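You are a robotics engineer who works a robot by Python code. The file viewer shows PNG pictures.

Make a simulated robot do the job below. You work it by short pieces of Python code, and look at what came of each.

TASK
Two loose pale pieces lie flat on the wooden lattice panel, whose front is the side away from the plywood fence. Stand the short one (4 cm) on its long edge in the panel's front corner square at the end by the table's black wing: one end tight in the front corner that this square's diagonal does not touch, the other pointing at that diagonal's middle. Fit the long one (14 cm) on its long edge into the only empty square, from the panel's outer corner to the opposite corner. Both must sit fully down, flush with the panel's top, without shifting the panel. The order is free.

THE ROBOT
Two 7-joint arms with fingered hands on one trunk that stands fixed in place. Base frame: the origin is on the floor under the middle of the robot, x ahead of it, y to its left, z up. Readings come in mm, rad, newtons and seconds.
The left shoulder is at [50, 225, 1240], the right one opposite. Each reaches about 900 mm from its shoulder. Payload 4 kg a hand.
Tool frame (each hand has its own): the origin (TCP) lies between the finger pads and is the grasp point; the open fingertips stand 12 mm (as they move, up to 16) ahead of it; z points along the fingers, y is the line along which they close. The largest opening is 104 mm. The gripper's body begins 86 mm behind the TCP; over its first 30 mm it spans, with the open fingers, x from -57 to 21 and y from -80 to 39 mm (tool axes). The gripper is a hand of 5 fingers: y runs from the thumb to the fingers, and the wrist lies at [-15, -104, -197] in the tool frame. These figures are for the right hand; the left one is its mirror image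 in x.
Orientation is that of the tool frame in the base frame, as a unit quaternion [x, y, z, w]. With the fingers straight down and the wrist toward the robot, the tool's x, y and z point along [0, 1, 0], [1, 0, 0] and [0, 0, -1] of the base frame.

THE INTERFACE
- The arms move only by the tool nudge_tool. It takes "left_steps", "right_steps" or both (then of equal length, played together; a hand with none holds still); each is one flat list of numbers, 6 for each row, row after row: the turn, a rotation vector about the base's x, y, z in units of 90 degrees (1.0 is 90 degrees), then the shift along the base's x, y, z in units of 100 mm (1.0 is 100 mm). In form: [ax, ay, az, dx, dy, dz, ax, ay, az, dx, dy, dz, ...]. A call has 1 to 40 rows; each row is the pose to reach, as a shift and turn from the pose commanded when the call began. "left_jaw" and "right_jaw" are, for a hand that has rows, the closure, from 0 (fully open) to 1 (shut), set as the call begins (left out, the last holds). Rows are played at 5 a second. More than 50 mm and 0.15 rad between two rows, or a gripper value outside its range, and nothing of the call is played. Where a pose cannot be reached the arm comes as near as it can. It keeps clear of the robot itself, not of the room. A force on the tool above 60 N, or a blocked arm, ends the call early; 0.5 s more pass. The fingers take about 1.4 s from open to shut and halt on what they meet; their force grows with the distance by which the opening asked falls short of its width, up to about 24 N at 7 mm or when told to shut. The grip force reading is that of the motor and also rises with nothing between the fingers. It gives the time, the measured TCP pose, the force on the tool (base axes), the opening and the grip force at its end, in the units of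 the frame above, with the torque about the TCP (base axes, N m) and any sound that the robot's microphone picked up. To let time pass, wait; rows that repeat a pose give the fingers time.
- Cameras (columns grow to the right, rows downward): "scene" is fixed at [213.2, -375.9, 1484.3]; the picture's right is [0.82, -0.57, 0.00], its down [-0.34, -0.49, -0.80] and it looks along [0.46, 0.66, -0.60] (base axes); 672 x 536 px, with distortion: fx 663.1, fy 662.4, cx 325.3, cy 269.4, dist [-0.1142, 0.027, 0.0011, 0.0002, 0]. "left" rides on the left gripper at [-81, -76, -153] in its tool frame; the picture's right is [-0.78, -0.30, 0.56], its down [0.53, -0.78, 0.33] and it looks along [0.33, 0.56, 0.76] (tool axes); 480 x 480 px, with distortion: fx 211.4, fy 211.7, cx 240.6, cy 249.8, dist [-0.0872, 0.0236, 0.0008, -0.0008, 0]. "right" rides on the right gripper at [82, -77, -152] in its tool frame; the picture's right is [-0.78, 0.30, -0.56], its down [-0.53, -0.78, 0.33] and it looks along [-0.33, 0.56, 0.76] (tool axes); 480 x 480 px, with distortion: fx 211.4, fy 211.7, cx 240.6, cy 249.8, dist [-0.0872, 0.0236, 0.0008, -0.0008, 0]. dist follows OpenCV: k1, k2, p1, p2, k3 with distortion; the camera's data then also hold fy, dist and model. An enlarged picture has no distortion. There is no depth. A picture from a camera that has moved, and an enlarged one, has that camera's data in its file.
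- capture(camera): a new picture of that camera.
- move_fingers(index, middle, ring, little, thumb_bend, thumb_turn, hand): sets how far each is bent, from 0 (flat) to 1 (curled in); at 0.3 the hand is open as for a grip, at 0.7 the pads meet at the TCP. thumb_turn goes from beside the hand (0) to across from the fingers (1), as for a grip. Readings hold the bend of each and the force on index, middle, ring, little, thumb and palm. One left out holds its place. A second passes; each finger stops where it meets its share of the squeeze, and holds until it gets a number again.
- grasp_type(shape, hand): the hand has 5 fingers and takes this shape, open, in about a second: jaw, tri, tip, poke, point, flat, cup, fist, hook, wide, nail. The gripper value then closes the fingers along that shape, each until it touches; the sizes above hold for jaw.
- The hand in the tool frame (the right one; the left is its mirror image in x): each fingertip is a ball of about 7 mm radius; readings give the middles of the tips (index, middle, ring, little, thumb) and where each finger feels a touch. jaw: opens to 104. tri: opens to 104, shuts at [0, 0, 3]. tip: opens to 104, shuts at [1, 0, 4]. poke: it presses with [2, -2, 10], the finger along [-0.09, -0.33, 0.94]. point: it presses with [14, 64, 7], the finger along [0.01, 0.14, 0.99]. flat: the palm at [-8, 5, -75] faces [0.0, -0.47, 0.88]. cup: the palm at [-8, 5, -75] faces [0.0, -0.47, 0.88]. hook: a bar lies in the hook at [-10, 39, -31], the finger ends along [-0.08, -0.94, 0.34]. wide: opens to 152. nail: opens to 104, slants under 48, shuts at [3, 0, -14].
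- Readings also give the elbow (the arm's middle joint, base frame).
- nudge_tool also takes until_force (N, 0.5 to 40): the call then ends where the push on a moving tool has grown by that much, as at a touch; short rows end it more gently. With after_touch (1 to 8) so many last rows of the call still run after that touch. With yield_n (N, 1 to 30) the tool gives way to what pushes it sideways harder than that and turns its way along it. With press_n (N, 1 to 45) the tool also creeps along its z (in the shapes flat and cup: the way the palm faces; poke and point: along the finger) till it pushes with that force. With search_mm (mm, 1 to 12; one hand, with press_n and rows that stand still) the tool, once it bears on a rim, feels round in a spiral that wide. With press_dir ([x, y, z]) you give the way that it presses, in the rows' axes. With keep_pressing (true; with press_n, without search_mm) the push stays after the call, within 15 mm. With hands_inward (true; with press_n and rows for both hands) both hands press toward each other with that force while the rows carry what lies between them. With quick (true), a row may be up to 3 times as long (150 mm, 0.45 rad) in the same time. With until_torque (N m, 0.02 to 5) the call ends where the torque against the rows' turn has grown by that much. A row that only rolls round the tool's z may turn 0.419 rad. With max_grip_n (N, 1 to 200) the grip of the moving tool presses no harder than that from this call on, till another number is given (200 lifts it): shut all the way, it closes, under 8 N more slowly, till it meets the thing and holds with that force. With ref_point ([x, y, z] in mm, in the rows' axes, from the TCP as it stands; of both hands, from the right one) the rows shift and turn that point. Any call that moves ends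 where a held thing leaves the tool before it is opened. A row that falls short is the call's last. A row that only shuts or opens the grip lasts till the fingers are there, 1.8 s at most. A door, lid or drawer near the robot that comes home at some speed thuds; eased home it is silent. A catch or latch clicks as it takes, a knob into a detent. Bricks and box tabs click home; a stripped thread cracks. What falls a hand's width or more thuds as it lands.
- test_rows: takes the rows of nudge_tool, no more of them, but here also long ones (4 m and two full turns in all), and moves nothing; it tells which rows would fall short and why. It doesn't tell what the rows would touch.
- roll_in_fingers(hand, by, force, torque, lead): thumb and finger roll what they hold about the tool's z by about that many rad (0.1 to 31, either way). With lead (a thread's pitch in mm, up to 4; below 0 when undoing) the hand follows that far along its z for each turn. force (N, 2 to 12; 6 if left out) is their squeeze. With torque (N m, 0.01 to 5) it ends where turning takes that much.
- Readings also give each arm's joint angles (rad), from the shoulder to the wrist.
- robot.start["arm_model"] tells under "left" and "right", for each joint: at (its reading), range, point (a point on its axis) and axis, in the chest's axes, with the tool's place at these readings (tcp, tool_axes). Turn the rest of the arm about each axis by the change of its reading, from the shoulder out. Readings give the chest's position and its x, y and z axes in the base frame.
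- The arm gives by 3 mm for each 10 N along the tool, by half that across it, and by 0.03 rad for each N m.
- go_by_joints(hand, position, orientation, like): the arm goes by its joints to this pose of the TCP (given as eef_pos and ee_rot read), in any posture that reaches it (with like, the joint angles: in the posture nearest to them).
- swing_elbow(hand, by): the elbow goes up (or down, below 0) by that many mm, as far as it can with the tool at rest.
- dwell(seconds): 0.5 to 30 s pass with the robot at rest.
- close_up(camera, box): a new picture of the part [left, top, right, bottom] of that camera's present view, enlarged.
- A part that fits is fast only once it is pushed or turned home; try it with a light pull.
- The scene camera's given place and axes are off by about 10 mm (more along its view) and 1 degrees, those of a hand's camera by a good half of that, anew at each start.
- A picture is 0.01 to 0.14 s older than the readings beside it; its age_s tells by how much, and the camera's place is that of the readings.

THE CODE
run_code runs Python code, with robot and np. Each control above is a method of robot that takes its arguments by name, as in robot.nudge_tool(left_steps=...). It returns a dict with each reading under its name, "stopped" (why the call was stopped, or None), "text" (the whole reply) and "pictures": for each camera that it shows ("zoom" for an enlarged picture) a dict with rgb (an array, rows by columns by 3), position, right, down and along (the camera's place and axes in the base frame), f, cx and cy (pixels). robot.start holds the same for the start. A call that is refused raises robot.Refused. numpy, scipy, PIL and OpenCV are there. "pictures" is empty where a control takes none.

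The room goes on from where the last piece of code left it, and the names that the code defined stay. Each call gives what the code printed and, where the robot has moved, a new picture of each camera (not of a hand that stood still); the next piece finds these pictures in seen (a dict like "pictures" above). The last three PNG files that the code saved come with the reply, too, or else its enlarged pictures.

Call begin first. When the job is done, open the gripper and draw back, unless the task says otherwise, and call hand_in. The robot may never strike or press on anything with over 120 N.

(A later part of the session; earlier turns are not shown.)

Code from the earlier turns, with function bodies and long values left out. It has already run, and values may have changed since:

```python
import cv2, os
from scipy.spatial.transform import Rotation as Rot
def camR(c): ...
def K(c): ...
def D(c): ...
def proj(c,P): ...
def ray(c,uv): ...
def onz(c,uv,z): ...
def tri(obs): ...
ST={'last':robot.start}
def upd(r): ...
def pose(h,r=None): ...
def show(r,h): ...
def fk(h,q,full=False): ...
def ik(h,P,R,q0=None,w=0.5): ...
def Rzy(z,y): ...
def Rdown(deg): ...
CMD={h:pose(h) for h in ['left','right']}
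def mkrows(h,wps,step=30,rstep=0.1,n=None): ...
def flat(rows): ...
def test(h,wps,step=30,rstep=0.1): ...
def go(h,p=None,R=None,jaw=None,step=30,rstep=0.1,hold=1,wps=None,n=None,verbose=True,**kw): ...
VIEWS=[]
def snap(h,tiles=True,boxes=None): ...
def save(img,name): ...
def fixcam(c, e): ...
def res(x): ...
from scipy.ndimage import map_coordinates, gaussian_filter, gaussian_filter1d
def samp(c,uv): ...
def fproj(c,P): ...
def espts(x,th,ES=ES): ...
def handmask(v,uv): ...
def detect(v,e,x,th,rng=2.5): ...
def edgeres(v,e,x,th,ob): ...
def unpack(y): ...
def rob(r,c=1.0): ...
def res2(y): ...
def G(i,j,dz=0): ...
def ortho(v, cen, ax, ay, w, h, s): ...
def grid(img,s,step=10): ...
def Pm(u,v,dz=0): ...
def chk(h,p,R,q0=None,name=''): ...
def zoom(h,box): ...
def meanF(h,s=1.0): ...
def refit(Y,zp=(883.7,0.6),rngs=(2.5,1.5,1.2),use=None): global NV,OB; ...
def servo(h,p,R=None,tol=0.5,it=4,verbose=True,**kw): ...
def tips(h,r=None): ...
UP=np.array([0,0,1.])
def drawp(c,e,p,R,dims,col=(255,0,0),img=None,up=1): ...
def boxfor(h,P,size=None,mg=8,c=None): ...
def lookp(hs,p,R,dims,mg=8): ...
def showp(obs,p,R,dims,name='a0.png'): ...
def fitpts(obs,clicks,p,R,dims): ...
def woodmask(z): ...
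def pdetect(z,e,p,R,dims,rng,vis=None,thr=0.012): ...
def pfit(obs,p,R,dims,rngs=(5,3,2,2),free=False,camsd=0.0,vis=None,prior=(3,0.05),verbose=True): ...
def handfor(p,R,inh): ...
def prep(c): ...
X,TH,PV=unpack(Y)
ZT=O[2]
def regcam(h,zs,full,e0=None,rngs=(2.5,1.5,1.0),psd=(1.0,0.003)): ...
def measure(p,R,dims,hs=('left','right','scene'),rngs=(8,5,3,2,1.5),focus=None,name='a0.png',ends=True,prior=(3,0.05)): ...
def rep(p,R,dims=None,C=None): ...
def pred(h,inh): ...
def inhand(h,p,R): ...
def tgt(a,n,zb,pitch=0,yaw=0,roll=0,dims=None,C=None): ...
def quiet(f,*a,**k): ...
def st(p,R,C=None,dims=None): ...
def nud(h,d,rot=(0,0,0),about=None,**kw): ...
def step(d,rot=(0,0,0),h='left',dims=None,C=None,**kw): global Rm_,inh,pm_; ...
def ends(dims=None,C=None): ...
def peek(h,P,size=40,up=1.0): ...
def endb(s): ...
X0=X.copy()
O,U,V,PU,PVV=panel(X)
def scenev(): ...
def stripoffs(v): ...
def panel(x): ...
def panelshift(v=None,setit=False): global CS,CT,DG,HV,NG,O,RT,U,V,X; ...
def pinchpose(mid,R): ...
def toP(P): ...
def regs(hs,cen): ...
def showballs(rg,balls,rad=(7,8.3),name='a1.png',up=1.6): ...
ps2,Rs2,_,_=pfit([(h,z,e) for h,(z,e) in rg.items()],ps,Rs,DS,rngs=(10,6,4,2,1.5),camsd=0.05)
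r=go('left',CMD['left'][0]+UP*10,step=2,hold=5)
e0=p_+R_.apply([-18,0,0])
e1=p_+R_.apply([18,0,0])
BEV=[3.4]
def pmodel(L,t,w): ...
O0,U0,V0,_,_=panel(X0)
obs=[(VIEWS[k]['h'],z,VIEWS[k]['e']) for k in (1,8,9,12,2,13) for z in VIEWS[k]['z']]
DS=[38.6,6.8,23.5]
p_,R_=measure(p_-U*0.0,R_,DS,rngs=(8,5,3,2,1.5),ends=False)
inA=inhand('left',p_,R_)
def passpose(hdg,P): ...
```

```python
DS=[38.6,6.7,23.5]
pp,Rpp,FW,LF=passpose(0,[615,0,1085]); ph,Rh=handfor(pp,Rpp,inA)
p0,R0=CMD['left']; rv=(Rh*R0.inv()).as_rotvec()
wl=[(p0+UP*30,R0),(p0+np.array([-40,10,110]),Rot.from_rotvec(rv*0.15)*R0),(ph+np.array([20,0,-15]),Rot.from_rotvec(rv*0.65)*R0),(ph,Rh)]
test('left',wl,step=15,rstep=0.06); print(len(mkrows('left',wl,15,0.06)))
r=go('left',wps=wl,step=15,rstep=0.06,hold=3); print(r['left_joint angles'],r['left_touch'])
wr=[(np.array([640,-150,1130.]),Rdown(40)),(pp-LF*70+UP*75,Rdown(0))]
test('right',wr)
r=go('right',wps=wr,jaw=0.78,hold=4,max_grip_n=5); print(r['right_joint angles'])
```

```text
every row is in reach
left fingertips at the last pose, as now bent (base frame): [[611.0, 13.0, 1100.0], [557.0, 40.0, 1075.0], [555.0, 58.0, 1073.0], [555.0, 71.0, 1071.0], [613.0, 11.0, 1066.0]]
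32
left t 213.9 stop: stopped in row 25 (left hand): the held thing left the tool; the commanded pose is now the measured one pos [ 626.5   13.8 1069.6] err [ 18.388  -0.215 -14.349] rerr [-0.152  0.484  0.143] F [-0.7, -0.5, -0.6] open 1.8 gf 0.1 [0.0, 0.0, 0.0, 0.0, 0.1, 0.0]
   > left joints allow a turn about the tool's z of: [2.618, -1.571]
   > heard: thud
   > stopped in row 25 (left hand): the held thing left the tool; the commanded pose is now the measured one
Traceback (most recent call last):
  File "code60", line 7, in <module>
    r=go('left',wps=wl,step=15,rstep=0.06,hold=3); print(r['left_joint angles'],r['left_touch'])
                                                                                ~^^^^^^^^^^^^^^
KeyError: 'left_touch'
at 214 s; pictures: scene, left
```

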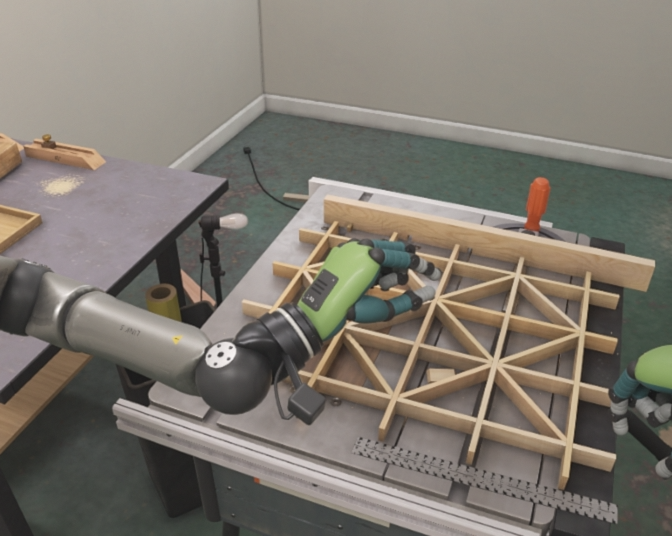

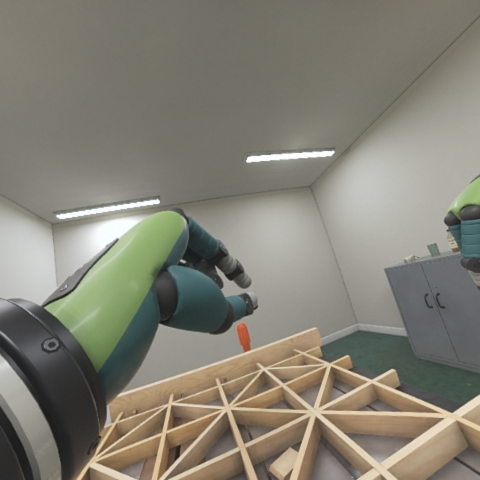

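```python
r=go('left',wps=[(np.array([620,60,1060.]),Rot.from_rotvec((Rdown(-10)*CMD['left'][1].inv()).as_rotvec()*0.6)*CMD['left'][1]),(np.array([640,150,990.]),Rdown(-10))],jaw=0.7,hold=3); print(r['left_joint angles'])
r=go('right',[690,-40,990],Rdown(35),hold=3)
panelshift()
Q=Pm(245,75,-15)
save(np.hstack([peek('left',Q,110),peek('right',Q,110),peek('scene',Q,90)]),'a1.png')
```

```text
left t 217.4 stop: None pos [640.  148.8 989.6] err [ 0.  -1.2 -0.4] rerr [-0.003  0.003  0.003] F [-0.1, 0.4, 0.9] open 27.0 gf 0.1 [0.0, 0.0, 0.0, 0.0, 0.0, 0.1]
   > left joints allow a turn about the tool's z of: [2.269, -2.443]
[1.114, 0.628, -1.07, 1.635, 0.799, -1.3, 0.71]
right t 219.7 stop: None pos [690.5 -37.9 989.7] err [ 0.5  2.1 -0.3] rerr [ 0.002 -0.001  0.002] F [-0.3, 1.0, 0.3] open 41.5 gf 0.0 [0.1, 0.0, 0.0, 0.0, 0.1, 0.0]
   > right joints allow a turn about the tool's z of: [1.92, -1.047]
panel since start: u,v mm, turn of u-rails, v-rails mrad [-0.714 -0.525  1.69  -2.572] 181 med 0.019
at 220 s; pictures: scene, right, left, a1.png
```

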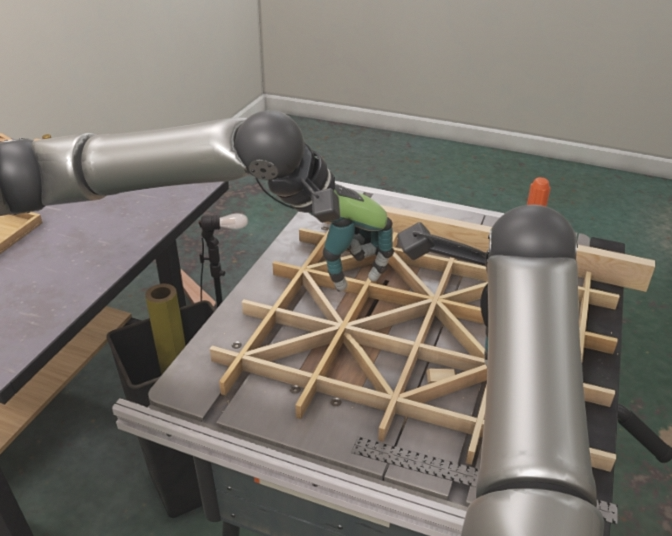

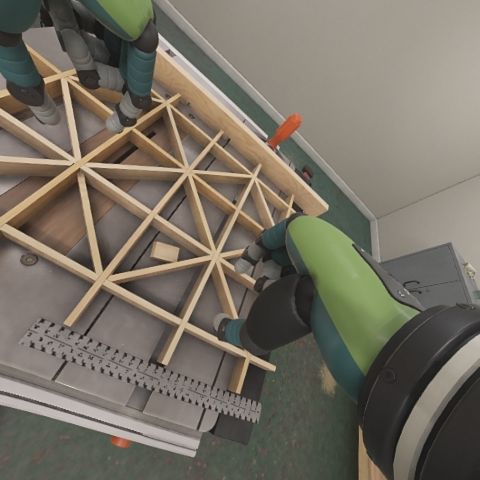

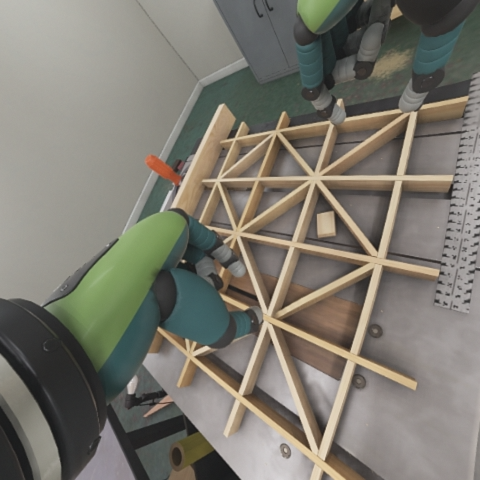

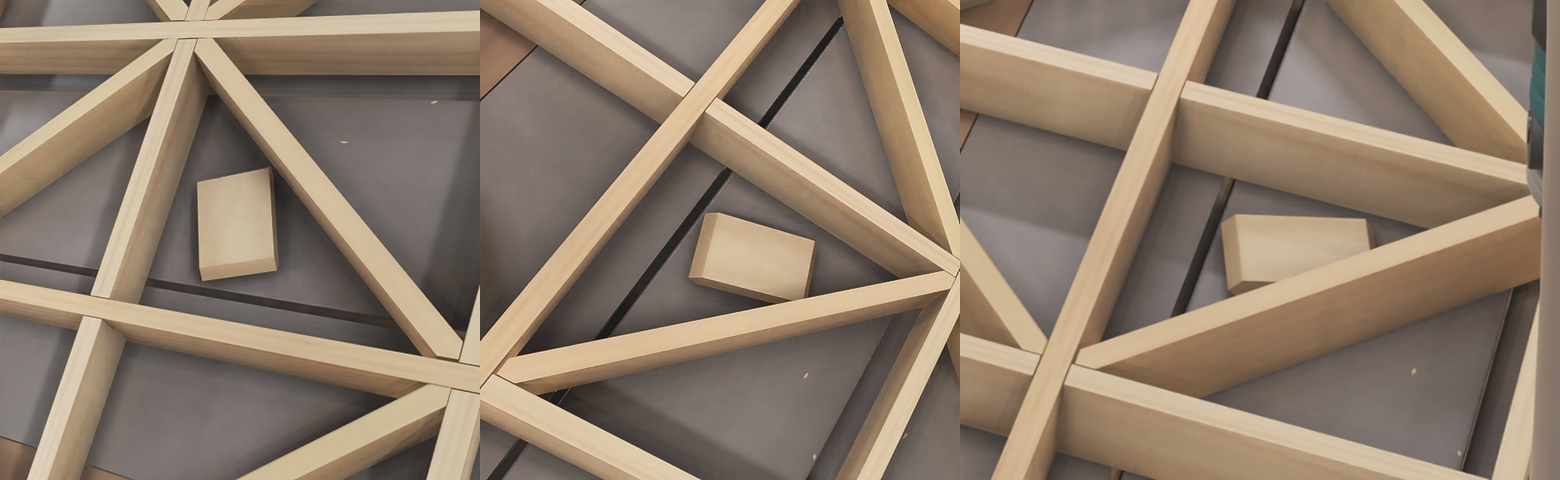

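```python
rg=regs(['left','right','scene'],Q)
z,e=rg['right']; full=robot.capture(camera='right')['pictures']['right']
cpt=onz(fixcam(full,e),[(165.5,251)],ZT-23.5+6.7)[0]; print(toP(cpt))
best=None
Rf=Rot.from_rotvec([0,0,np.radians(18)])*Rot.from_matrix(np.c_[U,-UP,np.cross(UP,U)])
pf=cpt-UP*3.35
obs=[(h,z,e) for h,(z,e) in rg.items()]
pf,Rf,_,_=pfit(obs,pf,Rf,DS,rngs=(14,10,6,4,2,1.5),camsd=0.05,prior=(3,0.1)); print(toP(pf),Rf.as_matrix().T@np.c_[U,V,UP]); showp(obs,pf,Rf,DS)
print([toP(x).round(1) for x in pf+Rf.apply(pmodel(*DS)[0])])
```

```text
left reg 130 0.055 [-0.175  0.58  -0.838 -1.789 -0.153 -0.365]
right reg 128 0.044 [-0.156 -0.5    0.356 -0.737 -0.615  1.3  ]
scene reg 121 0.021 [-0.528 -0.415  0.089  0.314 -0.624  0.005]
[254.476  77.811 -16.8  ]
n [64, 66, 51] med px 0.12 dims [38.6  6.7 23.5] sd [0.057 0.038 0.091 0.002 0.002 0.001] de [ 0.019  0.048 -0.001  0.023  0.003  0.005  0.021 -0.02  -0.003]
[256.249  77.074 -19.853] [[ 0.95   0.317 -0.002]
 [-0.001 -0.003 -1.   ]
 [-0.313  0.948 -0.003]]
[array([270.8,  94.3, -19.9]), array([268.2,  93.4, -23.3]), array([236.9,  83.1, -23.2]), array([234.2,  82.2, -19.8]), array([236.9,  83.1, -16.5]), array([268.2,  93.4, -16.6]), array([278.3,  71.9, -19.9]), array([275.6,  71.1, -23.2]), array([244.3,  60.7, -23.1]), array([241.7,  59.9, -19.8]), array([244.3,  60.8, -16.4]), array([275.6,  71.1, -16.5])]
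at 220 s; pictures: a0.png
```

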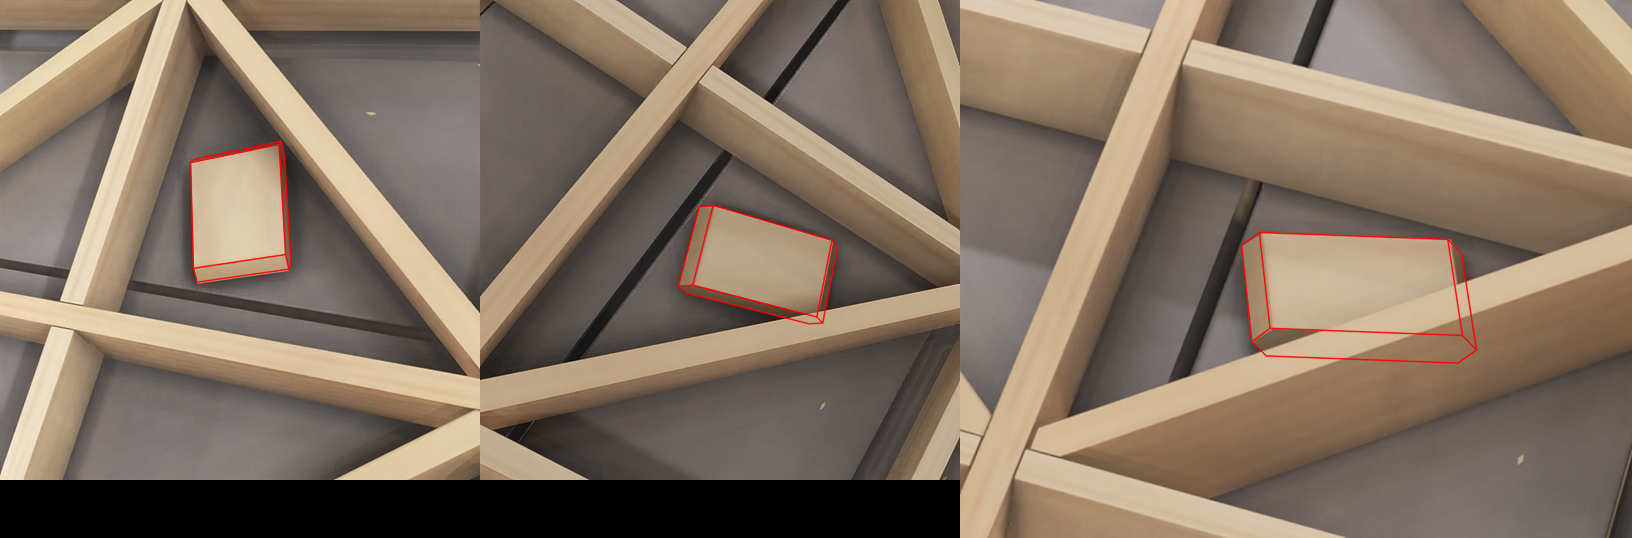

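```python
go('left',wps=[(np.array([640,240,1000.]),Rdown(-50)),(np.array([680,230,950.]),Rot.from_rotvec([-0.3,0,0])*Rdown(-85))],hold=2)
r=go('right',[640,40,1040],Rdown(0),jaw=0.73,hold=4); print(r['right_joint angles'])
def sideview(cam='left',h='right',xs=0,w=130,hh=90,s=5):
    p,R=pose(h); cen=p+R.apply([xs,0,-25]); full=robot.capture(camera=cam)['pictures'][cam]
    z=zoom(cam,boxfor(cam,[cen],size=150,c=full)); M=R.as_matrix()
    im=ortho({'h':cam,'z':[z]},cen,M[:,1],-M[:,2],w,hh,s)
    for y in range(-60,61,10): cv2.line(im,(int((w/2+y)*s),0),(int((w/2+y)*s),hh*s),(255,0,0) if y==0 else (90,90,255),1)
    for zz in range(-60,21,10): cv2.line(im,(0,int((hh/2+25+zz)*s)),(w*s,int((hh/2+25+zz)*s)),(255,0,0) if zz==0 else (90,90,255),1)
    print('view dir',R.inv().apply((cen-full['position'])/np.linalg.norm(cen-full['position'])),ST['last'][h+'_fingertips'])
    return im
ims=[sideview()]
upd(robot.grasp_type(shape='nail',hand='right')); go('right',jaw=0.73,hold=4,verbose=False); ims.append(sideview())
upd(robot.grasp_type(shape='jaw',hand='right')); go('right',jaw=0.73,hold=4,verbose=False); ims.append(sideview())
r=upd(robot.grasp_type(shape='poke',hand='right')); ims.append(sideview())
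save(np.vstack([np.hstack(ims[:2]),np.hstack(ims[2:])]),'a1.png')
```

```text
left t 223.0 stop: None pos [680.5 229.1 951. ] err [ 0.5 -0.9  1. ] rerr [-0.003 -0.004  0.007] F [0.4, 0.3, -0.3] open 27.0 gf 0.1 [0.0, 0.0, 0.1, 0.0, 0.1, 0.0]
   > left joints allow a turn about the tool's z of: [0.0, -3.491]
right t 225.3 stop: None pos [ 639.4   40.2 1039.5] err [-0.6  0.2 -0.5] rerr [ 0.    -0.003 -0.001] F [-0.2, 0.9, 1.1] open 30.1 gf 0.0 [0.0, 0.1, 0.0, 0.1, 0.0, 0.0]
   > right joints allow a turn about the tool's z of: [1.396, -2.094]
[1.271, 0.138, -1.15, 1.4, 0.616, -1.569, 1.051]
view dir [-0.987  0.159  0.04 ] [[-0.4, 21.6, 4.1], [-9.3, -4.1, -46.5], [-24.7, -6.6, -55.5], [-35.6, -8.0, -61.8], [0.2, -21.9, 2.6]]
view dir [-0.986  0.159  0.04 ] [[1.7, 21.7, -14.3], [-9.3, -4.1, -46.5], [-24.7, -6.6, -55.5], [-36.0, -7.5, -61.7], [1.9, -22.1, -15.4]]
view dir [-0.986  0.159  0.04 ] [[6.2, 21.6, 4.0], [-11.4, 21.1, 3.6], [-26.8, 22.1, 0.5], [-41.8, 24.2, -12.1], [0.3, -21.9, 2.8]]
view dir [-0.987  0.159  0.04 ] [[2.7, 4.1, 4.0], [-9.3, -3.9, -44.4], [-26.0, -8.3, -49.7], [-37.8, -8.2, -56.0], [11.8, -1.0, -37.1]]
at 234 s; pictures: scene, right, left, a1.png
```

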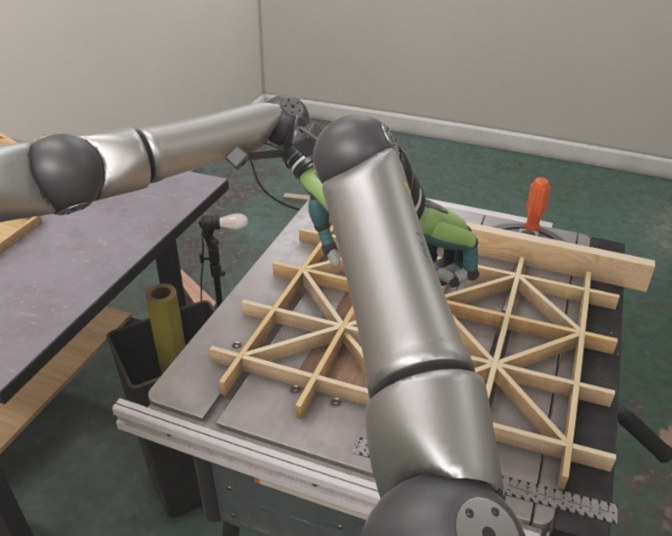

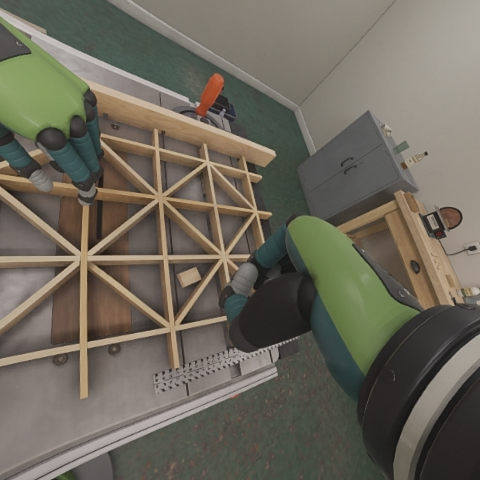

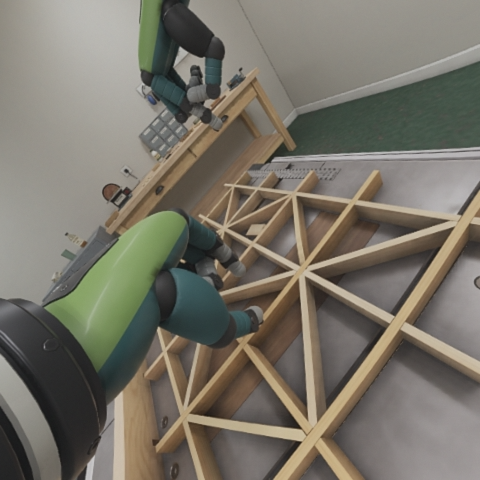

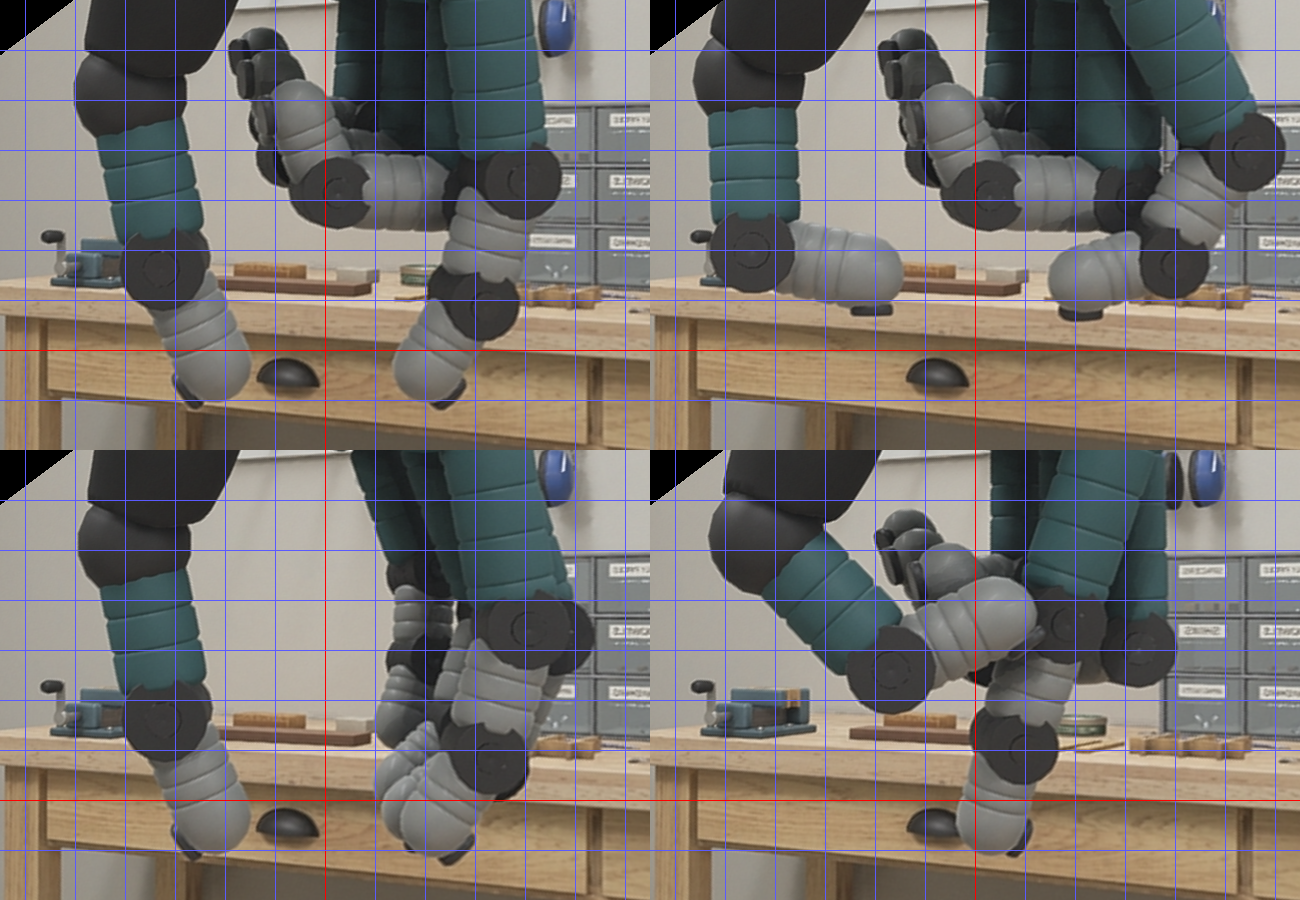

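```python
go('left',wps=[(np.array([640,260,1000.]),Rdown(-60)),(np.array([560,300,1050.]),Rdown(-20))],hold=0)
r=upd(robot.grasp_type(shape='point',hand='right')); r=upd(robot.dwell(seconds=1)); print(r['right_fingertips'])
TIP=np.array(r['right_fingertips'][0])
ZB=-23.3
def fpose(u,v,hgt,hdg):
    R=Rdown(hdg); return Pm(u,v,ZB+hgt)-R.apply(TIP),R
def ball(h='right'): return toP(tips(h)[0])-[0,0,ZB]
def flatpose(u,v,th): 
    a=np.arctan2(U[1],U[0])+np.radians(th); x=np.array([np.cos(a),np.sin(a),0]); return Pm(u,v,ZB+3.35),Rot.from_matrix(np.c_[x,-UP,np.cross(UP,x)])
def flatstate(p,R):
    x=R.apply([1,0,0]); return np.r_[toP(p)[:2],np.degrees(np.arctan2(np.cross(U,x)[2],U@x))]
def wallgaps(P):
    q=np.array([toP(x) for x in np.atleast_2d(P)]); return np.array([(q[:,0]-2*PU-TH/2).min(),(PVV-TH/2-q[:,1]).min(),((q[:,1]-q[:,0]+2*PU)/np.sqrt(2)-3.4).min()])
def findflat(s0,hs=('right',),win=(8,25),name='a0.png'):
    cen=flatpose(*s0)[0]; rg=quiet(regs,list(hs),cen); z,e=rg[hs[0]]
    c=fixcam(z,e); g=z['rgb'].astype(np.float32); g=gaussian_filter(g[...,0]+(g[...,0]-g[...,2]),1.0); best=[]
    ts=np.linspace(-1,1,9)*0.85
    ein=np.r_[[(t*16.5,sg*10.8) for t in ts for sg in(-1,1)],[(sg*15.6,t*11.7) for t in ts[::2] for sg in(-1,1)]]
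    eout=np.r_[[(t*16.5,sg*12.7) for t in ts for sg in(-1,1)],[(sg*17.4,t*11.7) for t in ts[::2] for sg in(-1,1)]]
    du,dv=np.meshgrid(np.arange(-win[0],win[0]+.1,0.6),np.arange(-win[0],win[0]+.1,0.6)); du,dv=du.ravel(),dv.ravel()
    for th in np.arange(s0[2]-win[1],s0[2]+win[1]+.1,1.5):
        a=np.radians(th); M=np.array([[np.cos(a),-np.sin(a)],[np.sin(a),np.cos(a)]]); vals=[]
        for E in(ein,eout):
            q=E@M.T; P=O+U*(s0[0]+du[:,None]+q[None,:,0])[...,None]+V*(s0[1]+dv[:,None]+q[None,:,1])[...,None]+UP*(ZB+6.7)
            uv=fproj(c,P)[0]; vals.append(map_coordinates(g,[uv[...,1],uv[...,0]],order=1,mode='nearest'))
        sc=np.clip(vals[0]-vals[1],-25,25).mean(1); i=sc.argmax(); best.append((sc[i],s0[0]+du[i],s0[1]+dv[i],th))
    b=max(best); p,R=flatpose(*b[1:]); obs=[(h,z,e) for h,(z,e) in rg.items()]
    p,R,_,_=pfit(obs,p,R,DS,rngs=(5,3,2,1.5),camsd=0.02,prior=(np.array([2,2,0.03]),np.array([.001,.001,.05])),verbose=False); showp(obs,p,R,DS,name)
    s=flatstate(p,R); print('piece',s,'score %.1f'%b[0],'gaps left,back,hyp',wallgaps(p+R.apply(pmodel(*DS)[0]))); ST['rg']=rg
    return s
sf=flatstate(pf,Rf); print(sf)
test('right',[fpose(254,76.5,60,45),fpose(254,76.5,13,45),fpose(243,75,13,-18)])
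r=go('right',wps=[fpose(254,76.5,90,45),fpose(254,76.5,38,45)],hold=4); print(ball())
sf=findflat(sf)
showballs(ST['rg'],[tips('right')[0]])
```

```text
left t 236.6 stop: None pos [ 559.6  301.4 1048.8] err [-0.4  1.4 -1.2] rerr [0.    0.    0.004] F [-1.0, -0.4, -0.1] open 27.0 gf 0.1 [0.0, 0.1, 0.0, 0.1, 0.0, 0.0]
   > left joints allow a turn about the tool's z of: [3.142, -2.967]
[[14.6, 61.5, -0.6], [-9.4, -7.8, -57.0], [-25.6, -9.5, -62.9], [-36.8, -9.2, -66.8], [17.9, 31.2, -27.4]]
[256.249  77.074  18.219]
every row is in reach
right fingertips at the last pose, as now bent (base frame): [[694.0, 52.0, 873.0], [621.0, 51.0, 929.0], [613.0, 37.0, 935.0], [610.0, 26.0, 940.0], [666.0, 66.0, 899.0]]
right t 242.1 stop: None pos [668.8 -10.5 898. ] err [ 0.761 -0.514  0.346] rerr [-0.    -0.006  0.001] F [-0.3, -0.9, 0.4] open 95.9 gf 0.1 [0.0, 0.0, 0.0, 0.0, 0.0, 0.0]
   > right joints allow a turn about the tool's z of: [2.094, -0.873]
[254.769  76.807  38.53 ]
piece [251.545  75.664  18.208] score 23.3 gaps left,back,hyp [13.628  9.871  3.217]
at 242 s; pictures: scene, right, left, a0.png, a1.png
```

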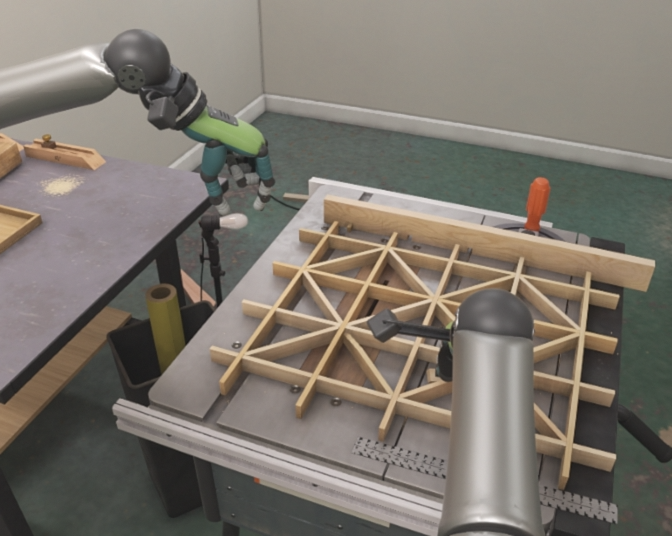

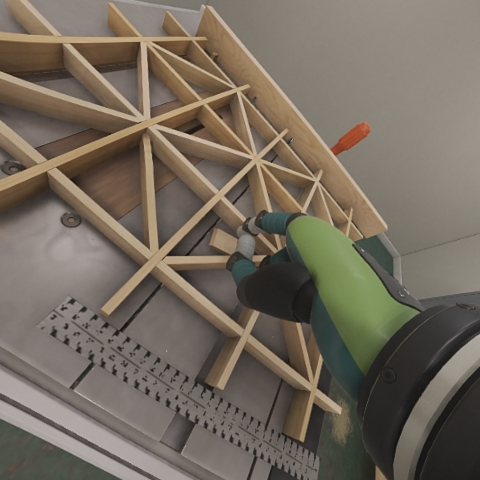

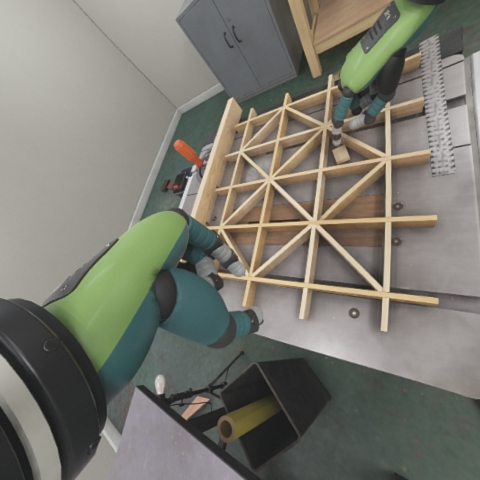

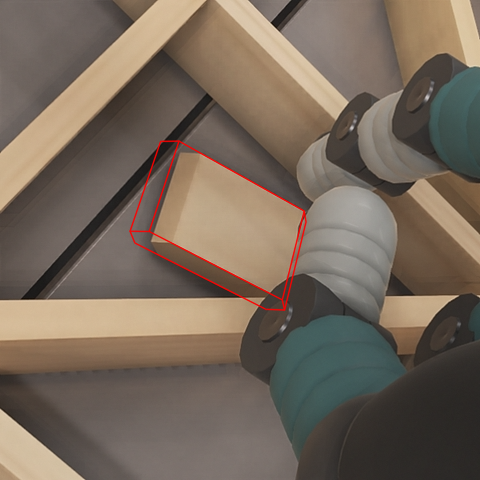

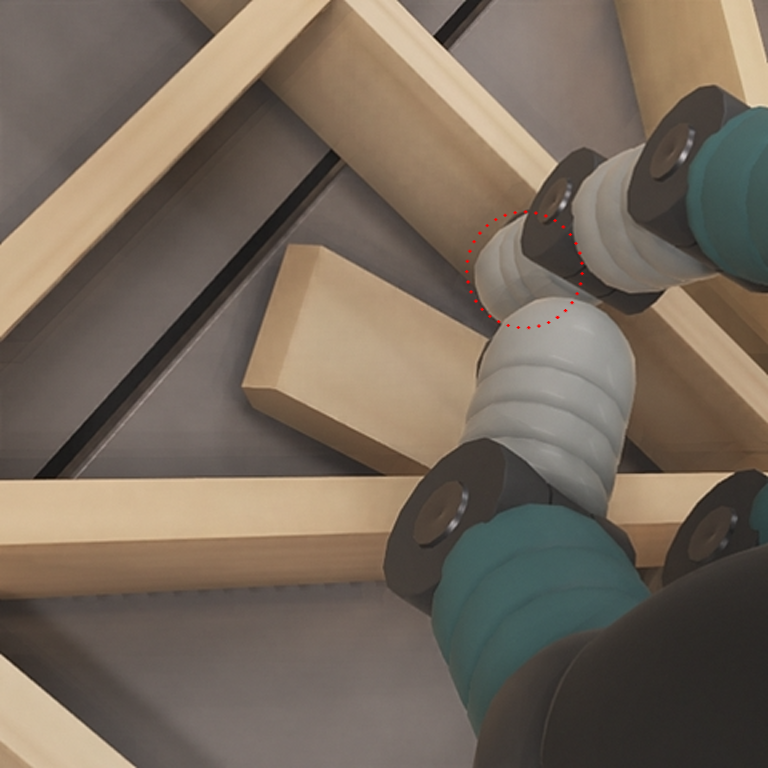

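```python
sf=flatstate(pf,Rf)
r=go('right',*fpose(254,76.5,90,45),hold=1); print(r['right_bend'])
for tb,tt in ((0.3,0.3),(0.3,0.0),(0.0,0.3)):
    r=upd(robot.move_fingers(thumb_bend=tb,thumb_turn=tt,hand='right')); print(tb,tt,r['right_fingertips'],r['right_bend'])
```

```text
right t 242.9 stop: None pos [669.7  -9.8 948.3] err [ 1.661  0.186 -1.354] rerr [ 0.001 -0.009  0.001] F [-0.7, 0.0, 0.0] open 95.9 gf 0.0 [0.1, 0.0, 0.1, 0.0, 0.1, 0.0]
   > right joints allow a turn about the tool's z of: [2.094, -1.047]
[0.29, 1.0, 1.0, 1.0, 0.99, 0.87]
0.3 0.3 [[14.6, 61.5, -0.6], [-9.4, -7.8, -57.0], [-25.6, -9.5, -62.9], [-36.8, -9.2, -66.8], [28.7, -2.2, -2.9]] [0.29, 1.0, 1.0, 1.0, 0.78, 0.81]
0.3 0.0 [[14.6, 61.5, -0.6], [-9.4, -7.8, -57.0], [-25.6, -9.5, -62.9], [-36.8, -9.2, -66.8], [37.2, -47.6, -0.5]] [0.29, 1.0, 1.0, 1.0, 0.35, 0.76]
0.0 0.3 [[14.6, 61.5, -0.6], [-9.4, -7.8, -57.0], [-25.6, -9.5, -62.9], [-36.8, -9.2, -66.8], [48.5, -75.6, -16.0]] [0.29, 1.0, 1.0, 1.0, 0.07, 0.66]
at 247 s; pictures: scene, right
```

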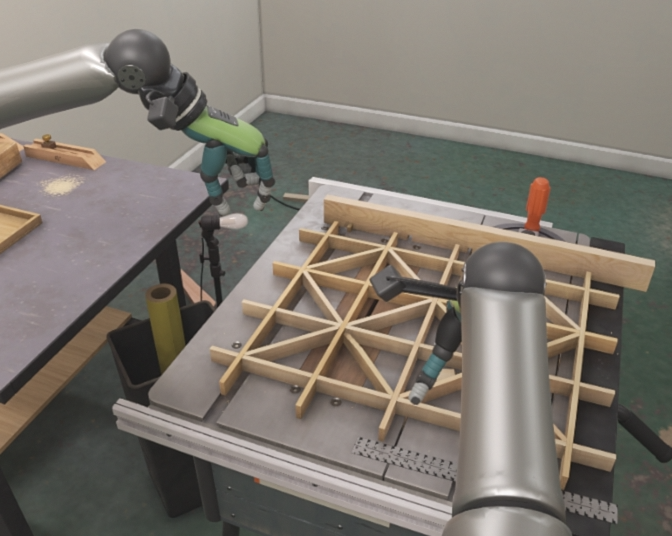

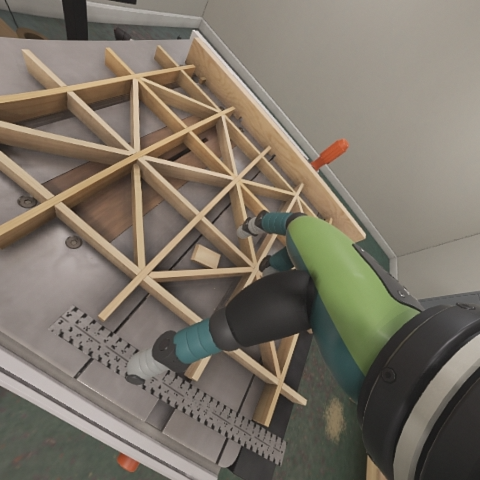

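```python
for i in range(2):
    r=upd(robot.move_fingers(index=0.42,thumb_bend=0.0,thumb_turn=0.0,hand='right')); print(r['right_fingertips'],r['right_bend'])
TIP=np.array(r['right_fingertips'][0])
r=go('right',*fpose(254,76.5,110,20),hold=3)
im=sideview(w=200,hh=120,s=4); save(im,'a1.png')
```

```text
[[6.7, 43.6, 3.6], [-9.4, -7.8, -57.0], [-25.6, -9.5, -62.9], [-36.8, -9.2, -66.8], [63.6, -75.4, -26.3]] [0.42, 1.0, 1.0, 1.0, 0.05, 0.56]
[[6.7, 43.6, 3.6], [-9.4, -7.8, -57.0], [-25.6, -9.5, -62.9], [-36.8, -9.2, -66.8], [69.8, -74.4, -30.3]] [0.42, 1.0, 1.0, 1.0, 0.02, 0.53]
right t 251.2 stop: None pos [660.9  23.1 972.6] err [-1.623  0.483 -1.254] rerr [-0.004  0.001  0.001] F [0.7, -0.1, 0.7] open 128.3 gf 0.1 [0.1, 0.0, 0.0, 0.0, 0.0, 0.1]
   > right joints allow a turn about the tool's z of: [1.571, -1.571]
view dir [-0.771  0.297  0.564] [[6.7, 43.6, 3.6], [-9.4, -7.8, -57.0], [-25.6, -9.5, -62.9], [-36.8, -9.2, -66.8], [84.5, -67.3, -42.0]]
at 251 s; pictures: scene, right, a1.png
```

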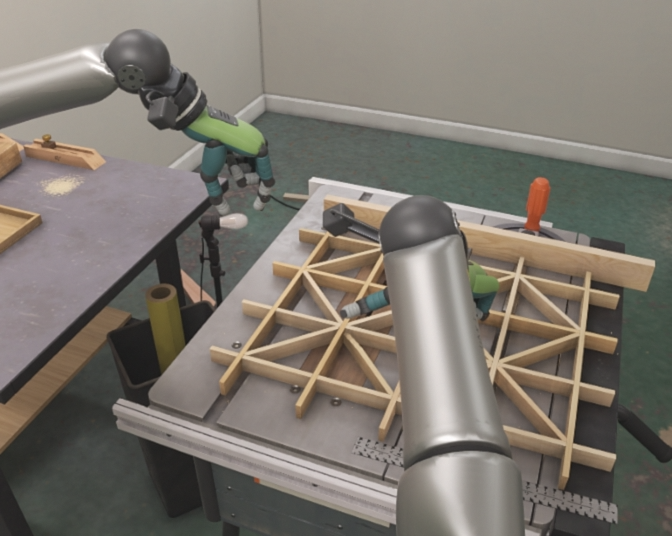

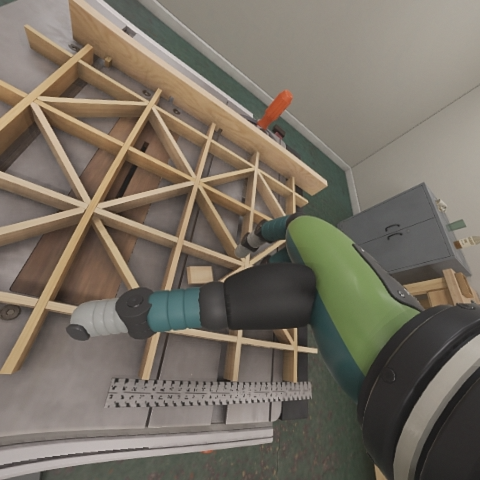

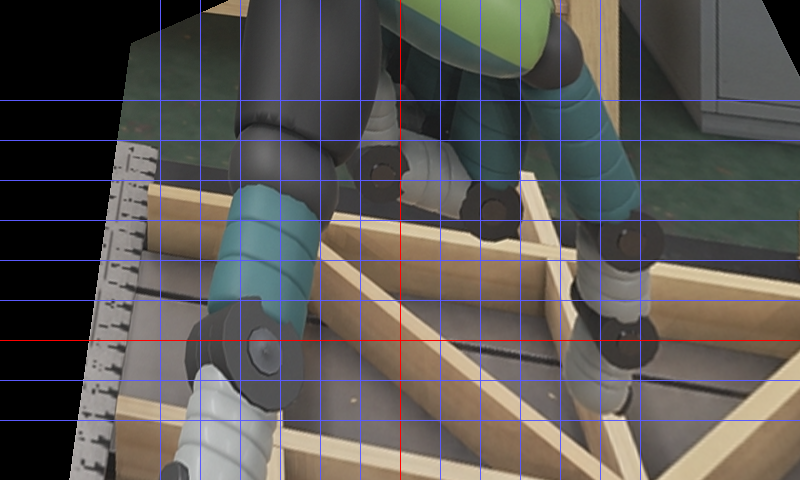

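```python
r=upd(robot.move_fingers(index=0.27,hand='right')); r=upd(robot.dwell(seconds=1.5)); print(r['right_fingertips'],r['right_bend'])
TIP=np.array(r['right_fingertips'][0])
r=go('right',wps=[fpose(255,76.7,60,45),fpose(255,76.7,17.5,45)],step=12,hold=4); print(ball())
def pressdown(h='right',f=1.2,n=12,dz=0.6):
    for i in range(n):
        r=go(h,CMD[h][0]-UP*dz,hold=3,verbose=False); ff=r[h+'_finger forces']
        if max(ff)>f: break
    print(i,ball(h),ff,r.get(h+'_touch'),r[h+'_fingertips'][0],r[h+'_mean force']); return r
r=pressdown()
rg=regs(['right','left'],pf); showballs(rg,[tips('right')[0]])
```

```text
[[6.1, 55.6, 2.6], [-9.4, -7.8, -57.0], [-25.6, -9.5, -62.9], [-36.8, -9.2, -66.8], [98.4, -55.1, -58.6]] [0.33, 1.0, 1.0, 1.0, 0.16, 0.21]
right t 257.1 stop: None pos [667.6   0.4 879.8] err [ 0.677  0.924 -0.554] rerr [-0.003 -0.007 -0.   ] F [-0.2, 1.2, -0.5] open 160.6 gf 0.1 [0.0, 0.0, 0.0, 0.0, 0.1, 0.0]
   > right joints allow a turn about the tool's z of: [1.92, -0.873]
[253.841  84.774  18.397]
11 [251.926  84.846  12.288] [1.2, 0.1, 0.0, 0.1, 0.1, 0.0] [[7.4, 63.1, 7.7], None, None, None, None] [6.8, 62.9, 1.5] [0.06, 0.16, 0.99]
right reg 56 0.038 [-1.238 -0.158  0.708  0.045 -1.837  0.03 ]
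left reg 146 0.067 [ 0.636 -0.606 -0.778 -1.568 -0.48  -0.924]
at 268 s; pictures: scene, right, a1.png
```

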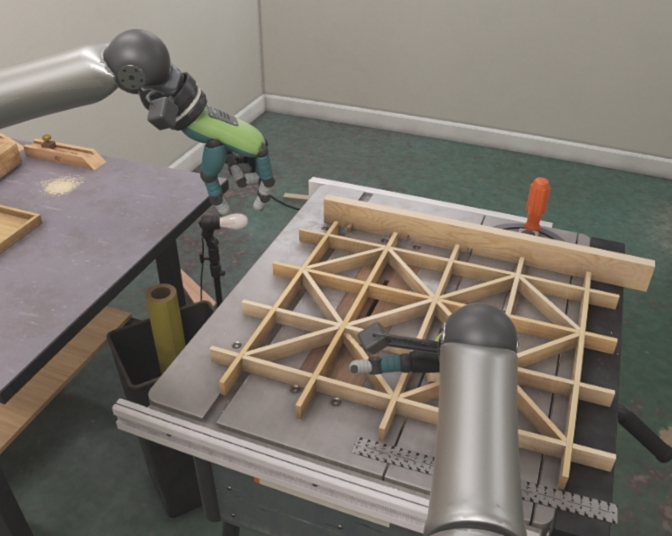

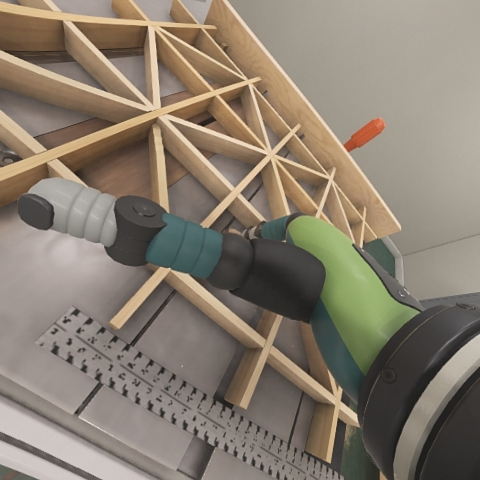

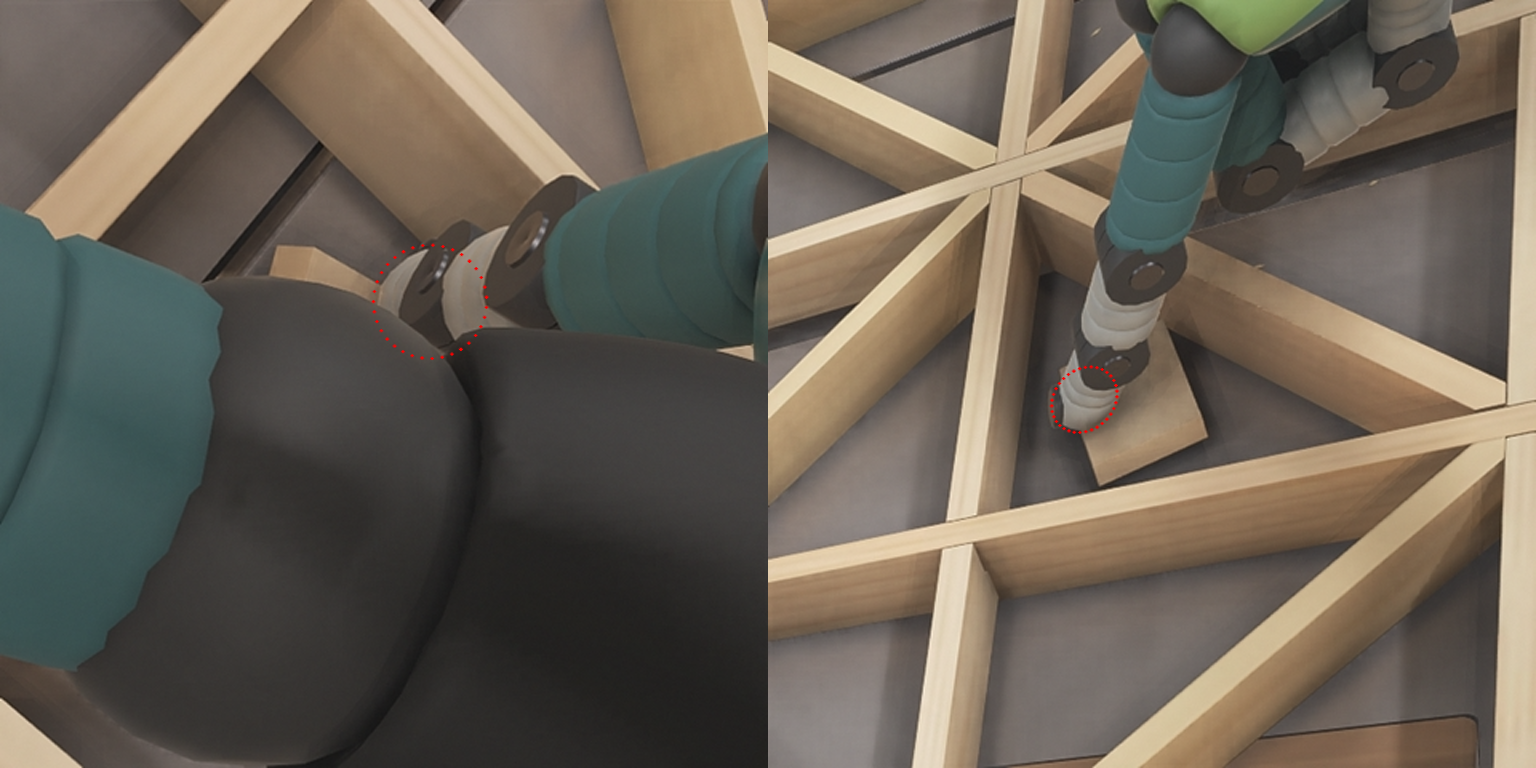

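```python
TIP=np.array([6.8,62.9,1.5])
r=go('right',CMD['right'][0]+UP*5,hold=2,verbose=False)
r=go('right',*fpose(256,77,16,45),hold=4,verbose=False); print(ball(),r['right_fingertips'][0])
r=pressdown(f=1.4)
sf=findflat(sf,hs=('left',),win=(3,6))
r=go('right',CMD['right'][0]-U*11-V*2,step=1.5,hold=3); print(ball())
sf=findflat(sf+[-11,-2,0],hs=('left',),win=(6,12))
def spin(deg,about):
    p,R=CMD['right']; wps=[]
    for s in np.linspace(0,1,int(abs(deg)/2.5)+1)[1:]:
        dR=Rot.from_rotvec([0,0,np.radians(deg*s)]); wps.append((about+dR.apply(p-about),dR*R))
    return go('right',wps=wps,hold=3)
r=spin(-15,tips('right')[0]); print(ball())
sf=findflat(sf+[0,0,-7],hs=('left',),win=(4,14),name='a1.png')
```

```text
[256.282  74.774  13.774] [7.5, 60.1, 2.3]
7 [256.347  74.728  11.312] [2.5, 0.0, 0.0, 0.0, 0.0, 0.0] [[7.5, 59.4, 7.1], None, None, None, None] [7.3, 60.6, 2.3] [0.03, 0.27, 2.13]
piece [255.694  76.058  17.98 ] score 18.9 gaps left,back,hyp [17.797  9.535  0.514]
right t 282.1 stop: None pos [654.3   2.5 873.6] err [-0.975  1.312  0.646] rerr [-0.003 -0.007 -0.   ] F [0.4, 0.7, 0.6] open 157.1 gf 0.6 [0.9, 0.0, 0.0, 0.1, 0.1, 0.0]
   > right joints allow a turn about the tool's z of: [2.094, -1.047]
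[243.011  75.877  12.29 ]
piece [249.746  75.212  18.012] score 16.3 gaps left,back,hyp [11.846 10.373  4.129]
right t 284.4 stop: None pos [644.4  13.8 872.8] err [ 1.096  0.69  -0.154] rerr [ 0.002 -0.013  0.004] F [0.0, -0.5, 1.0] open 157.6 gf 0.7 [0.7, 0.1, 0.0, 0.0, 0.1, 0.0]
   > right joints allow a turn about the tool's z of: [1.745, -1.396]
[244.32   76.818  12.074]
piece [247.96   75.082  17.507] score 16.2 gaps left,back,hyp [10.106 10.633  5.195]
at 284 s; pictures: scene, right, a0.png, a1.png
```

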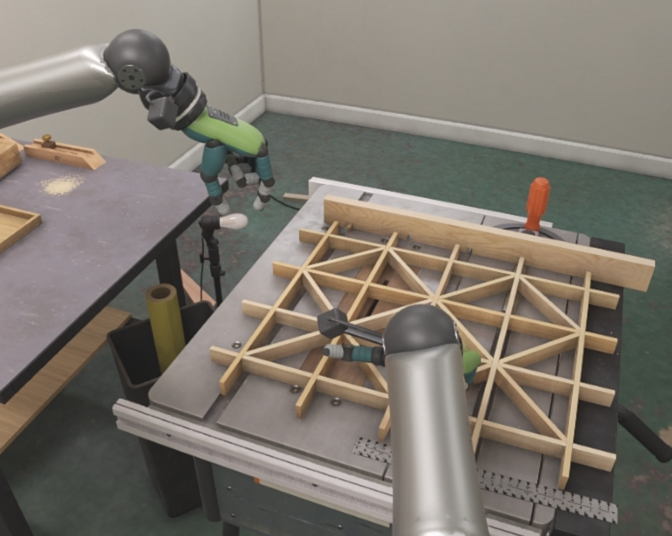

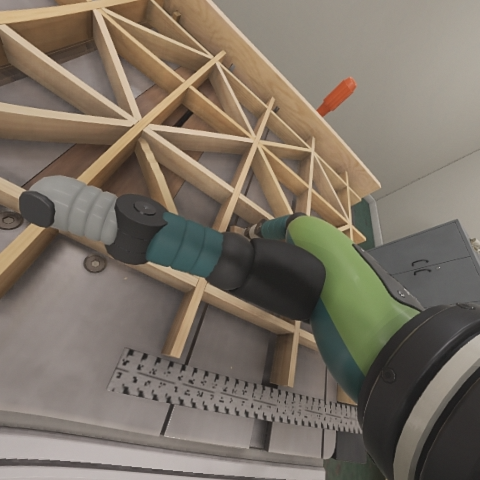

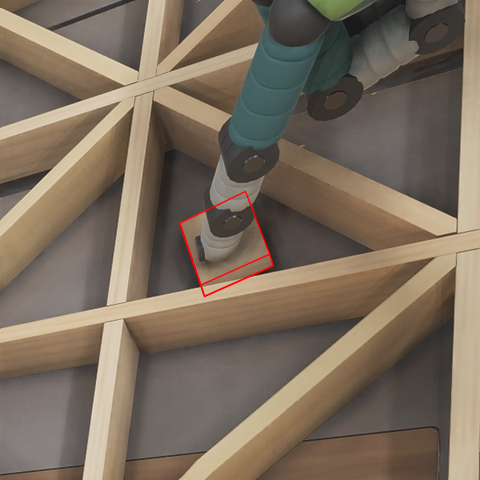

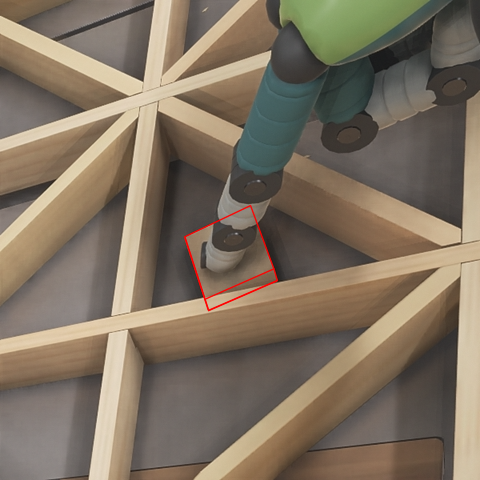

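```python
r=go('right',CMD['right'][0]+UP*6,hold=1,verbose=False)
go('left',[650,215,1070],Rdown(-10),hold=1)
r=go('right',wps=[fpose(245,72,40,30),fpose(241,52,40,5)],hold=4,verbose=False); print(ball(),r['right_fingertips'][0])
TIP=np.array([7.0,61.5,1.8])
sf=findflat(sf,hs=('left',),win=(4,6))
def p2w(s,x,y):
    a=np.radians(s[2]); return s[:2]+np.array([x*np.cos(a)-y*np.sin(a),x*np.sin(a)+y*np.cos(a)])
b=p2w(sf,-14,-21.0); print(b,wallgaps(Pm(*b)))
r=go('right',*fpose(*b,18,5),step=8,hold=3,verbose=False); print(ball(),r['right_fingertips'][0])
rg=regs(['left'],Pm(243,65,-15)); showballs(rg,[tips('right')[0]])
```

```text
left t 286.8 stop: None pos [ 650.7  214.7 1070.1] err [ 0.7 -0.3  0.1] rerr [0.    0.006 0.003] F [-1.4, 0.9, 0.3] open 27.0 gf 0.1 [0.0, 0.1, 0.0, 0.0, 0.0, 0.1]
   > left joints allow a turn about the tool's z of: [1.92, -2.443]
[240.444  51.005  39.195] [5.8, 61.3, 1.5]
piece [248.361  75.561  17.964] score 24.6 gaps left,back,hyp [10.466 10.037  5.345]
[241.52   51.267] [25.632 51.461 12.259]
[241.832  50.558  16.695] [5.8, 61.3, 1.5]
left reg 158 0.055 [ 0.177  0.533 -0.511  0.12   1.584 -0.053]
at 290 s; pictures: scene, right, left, a0.png, a1.png
```

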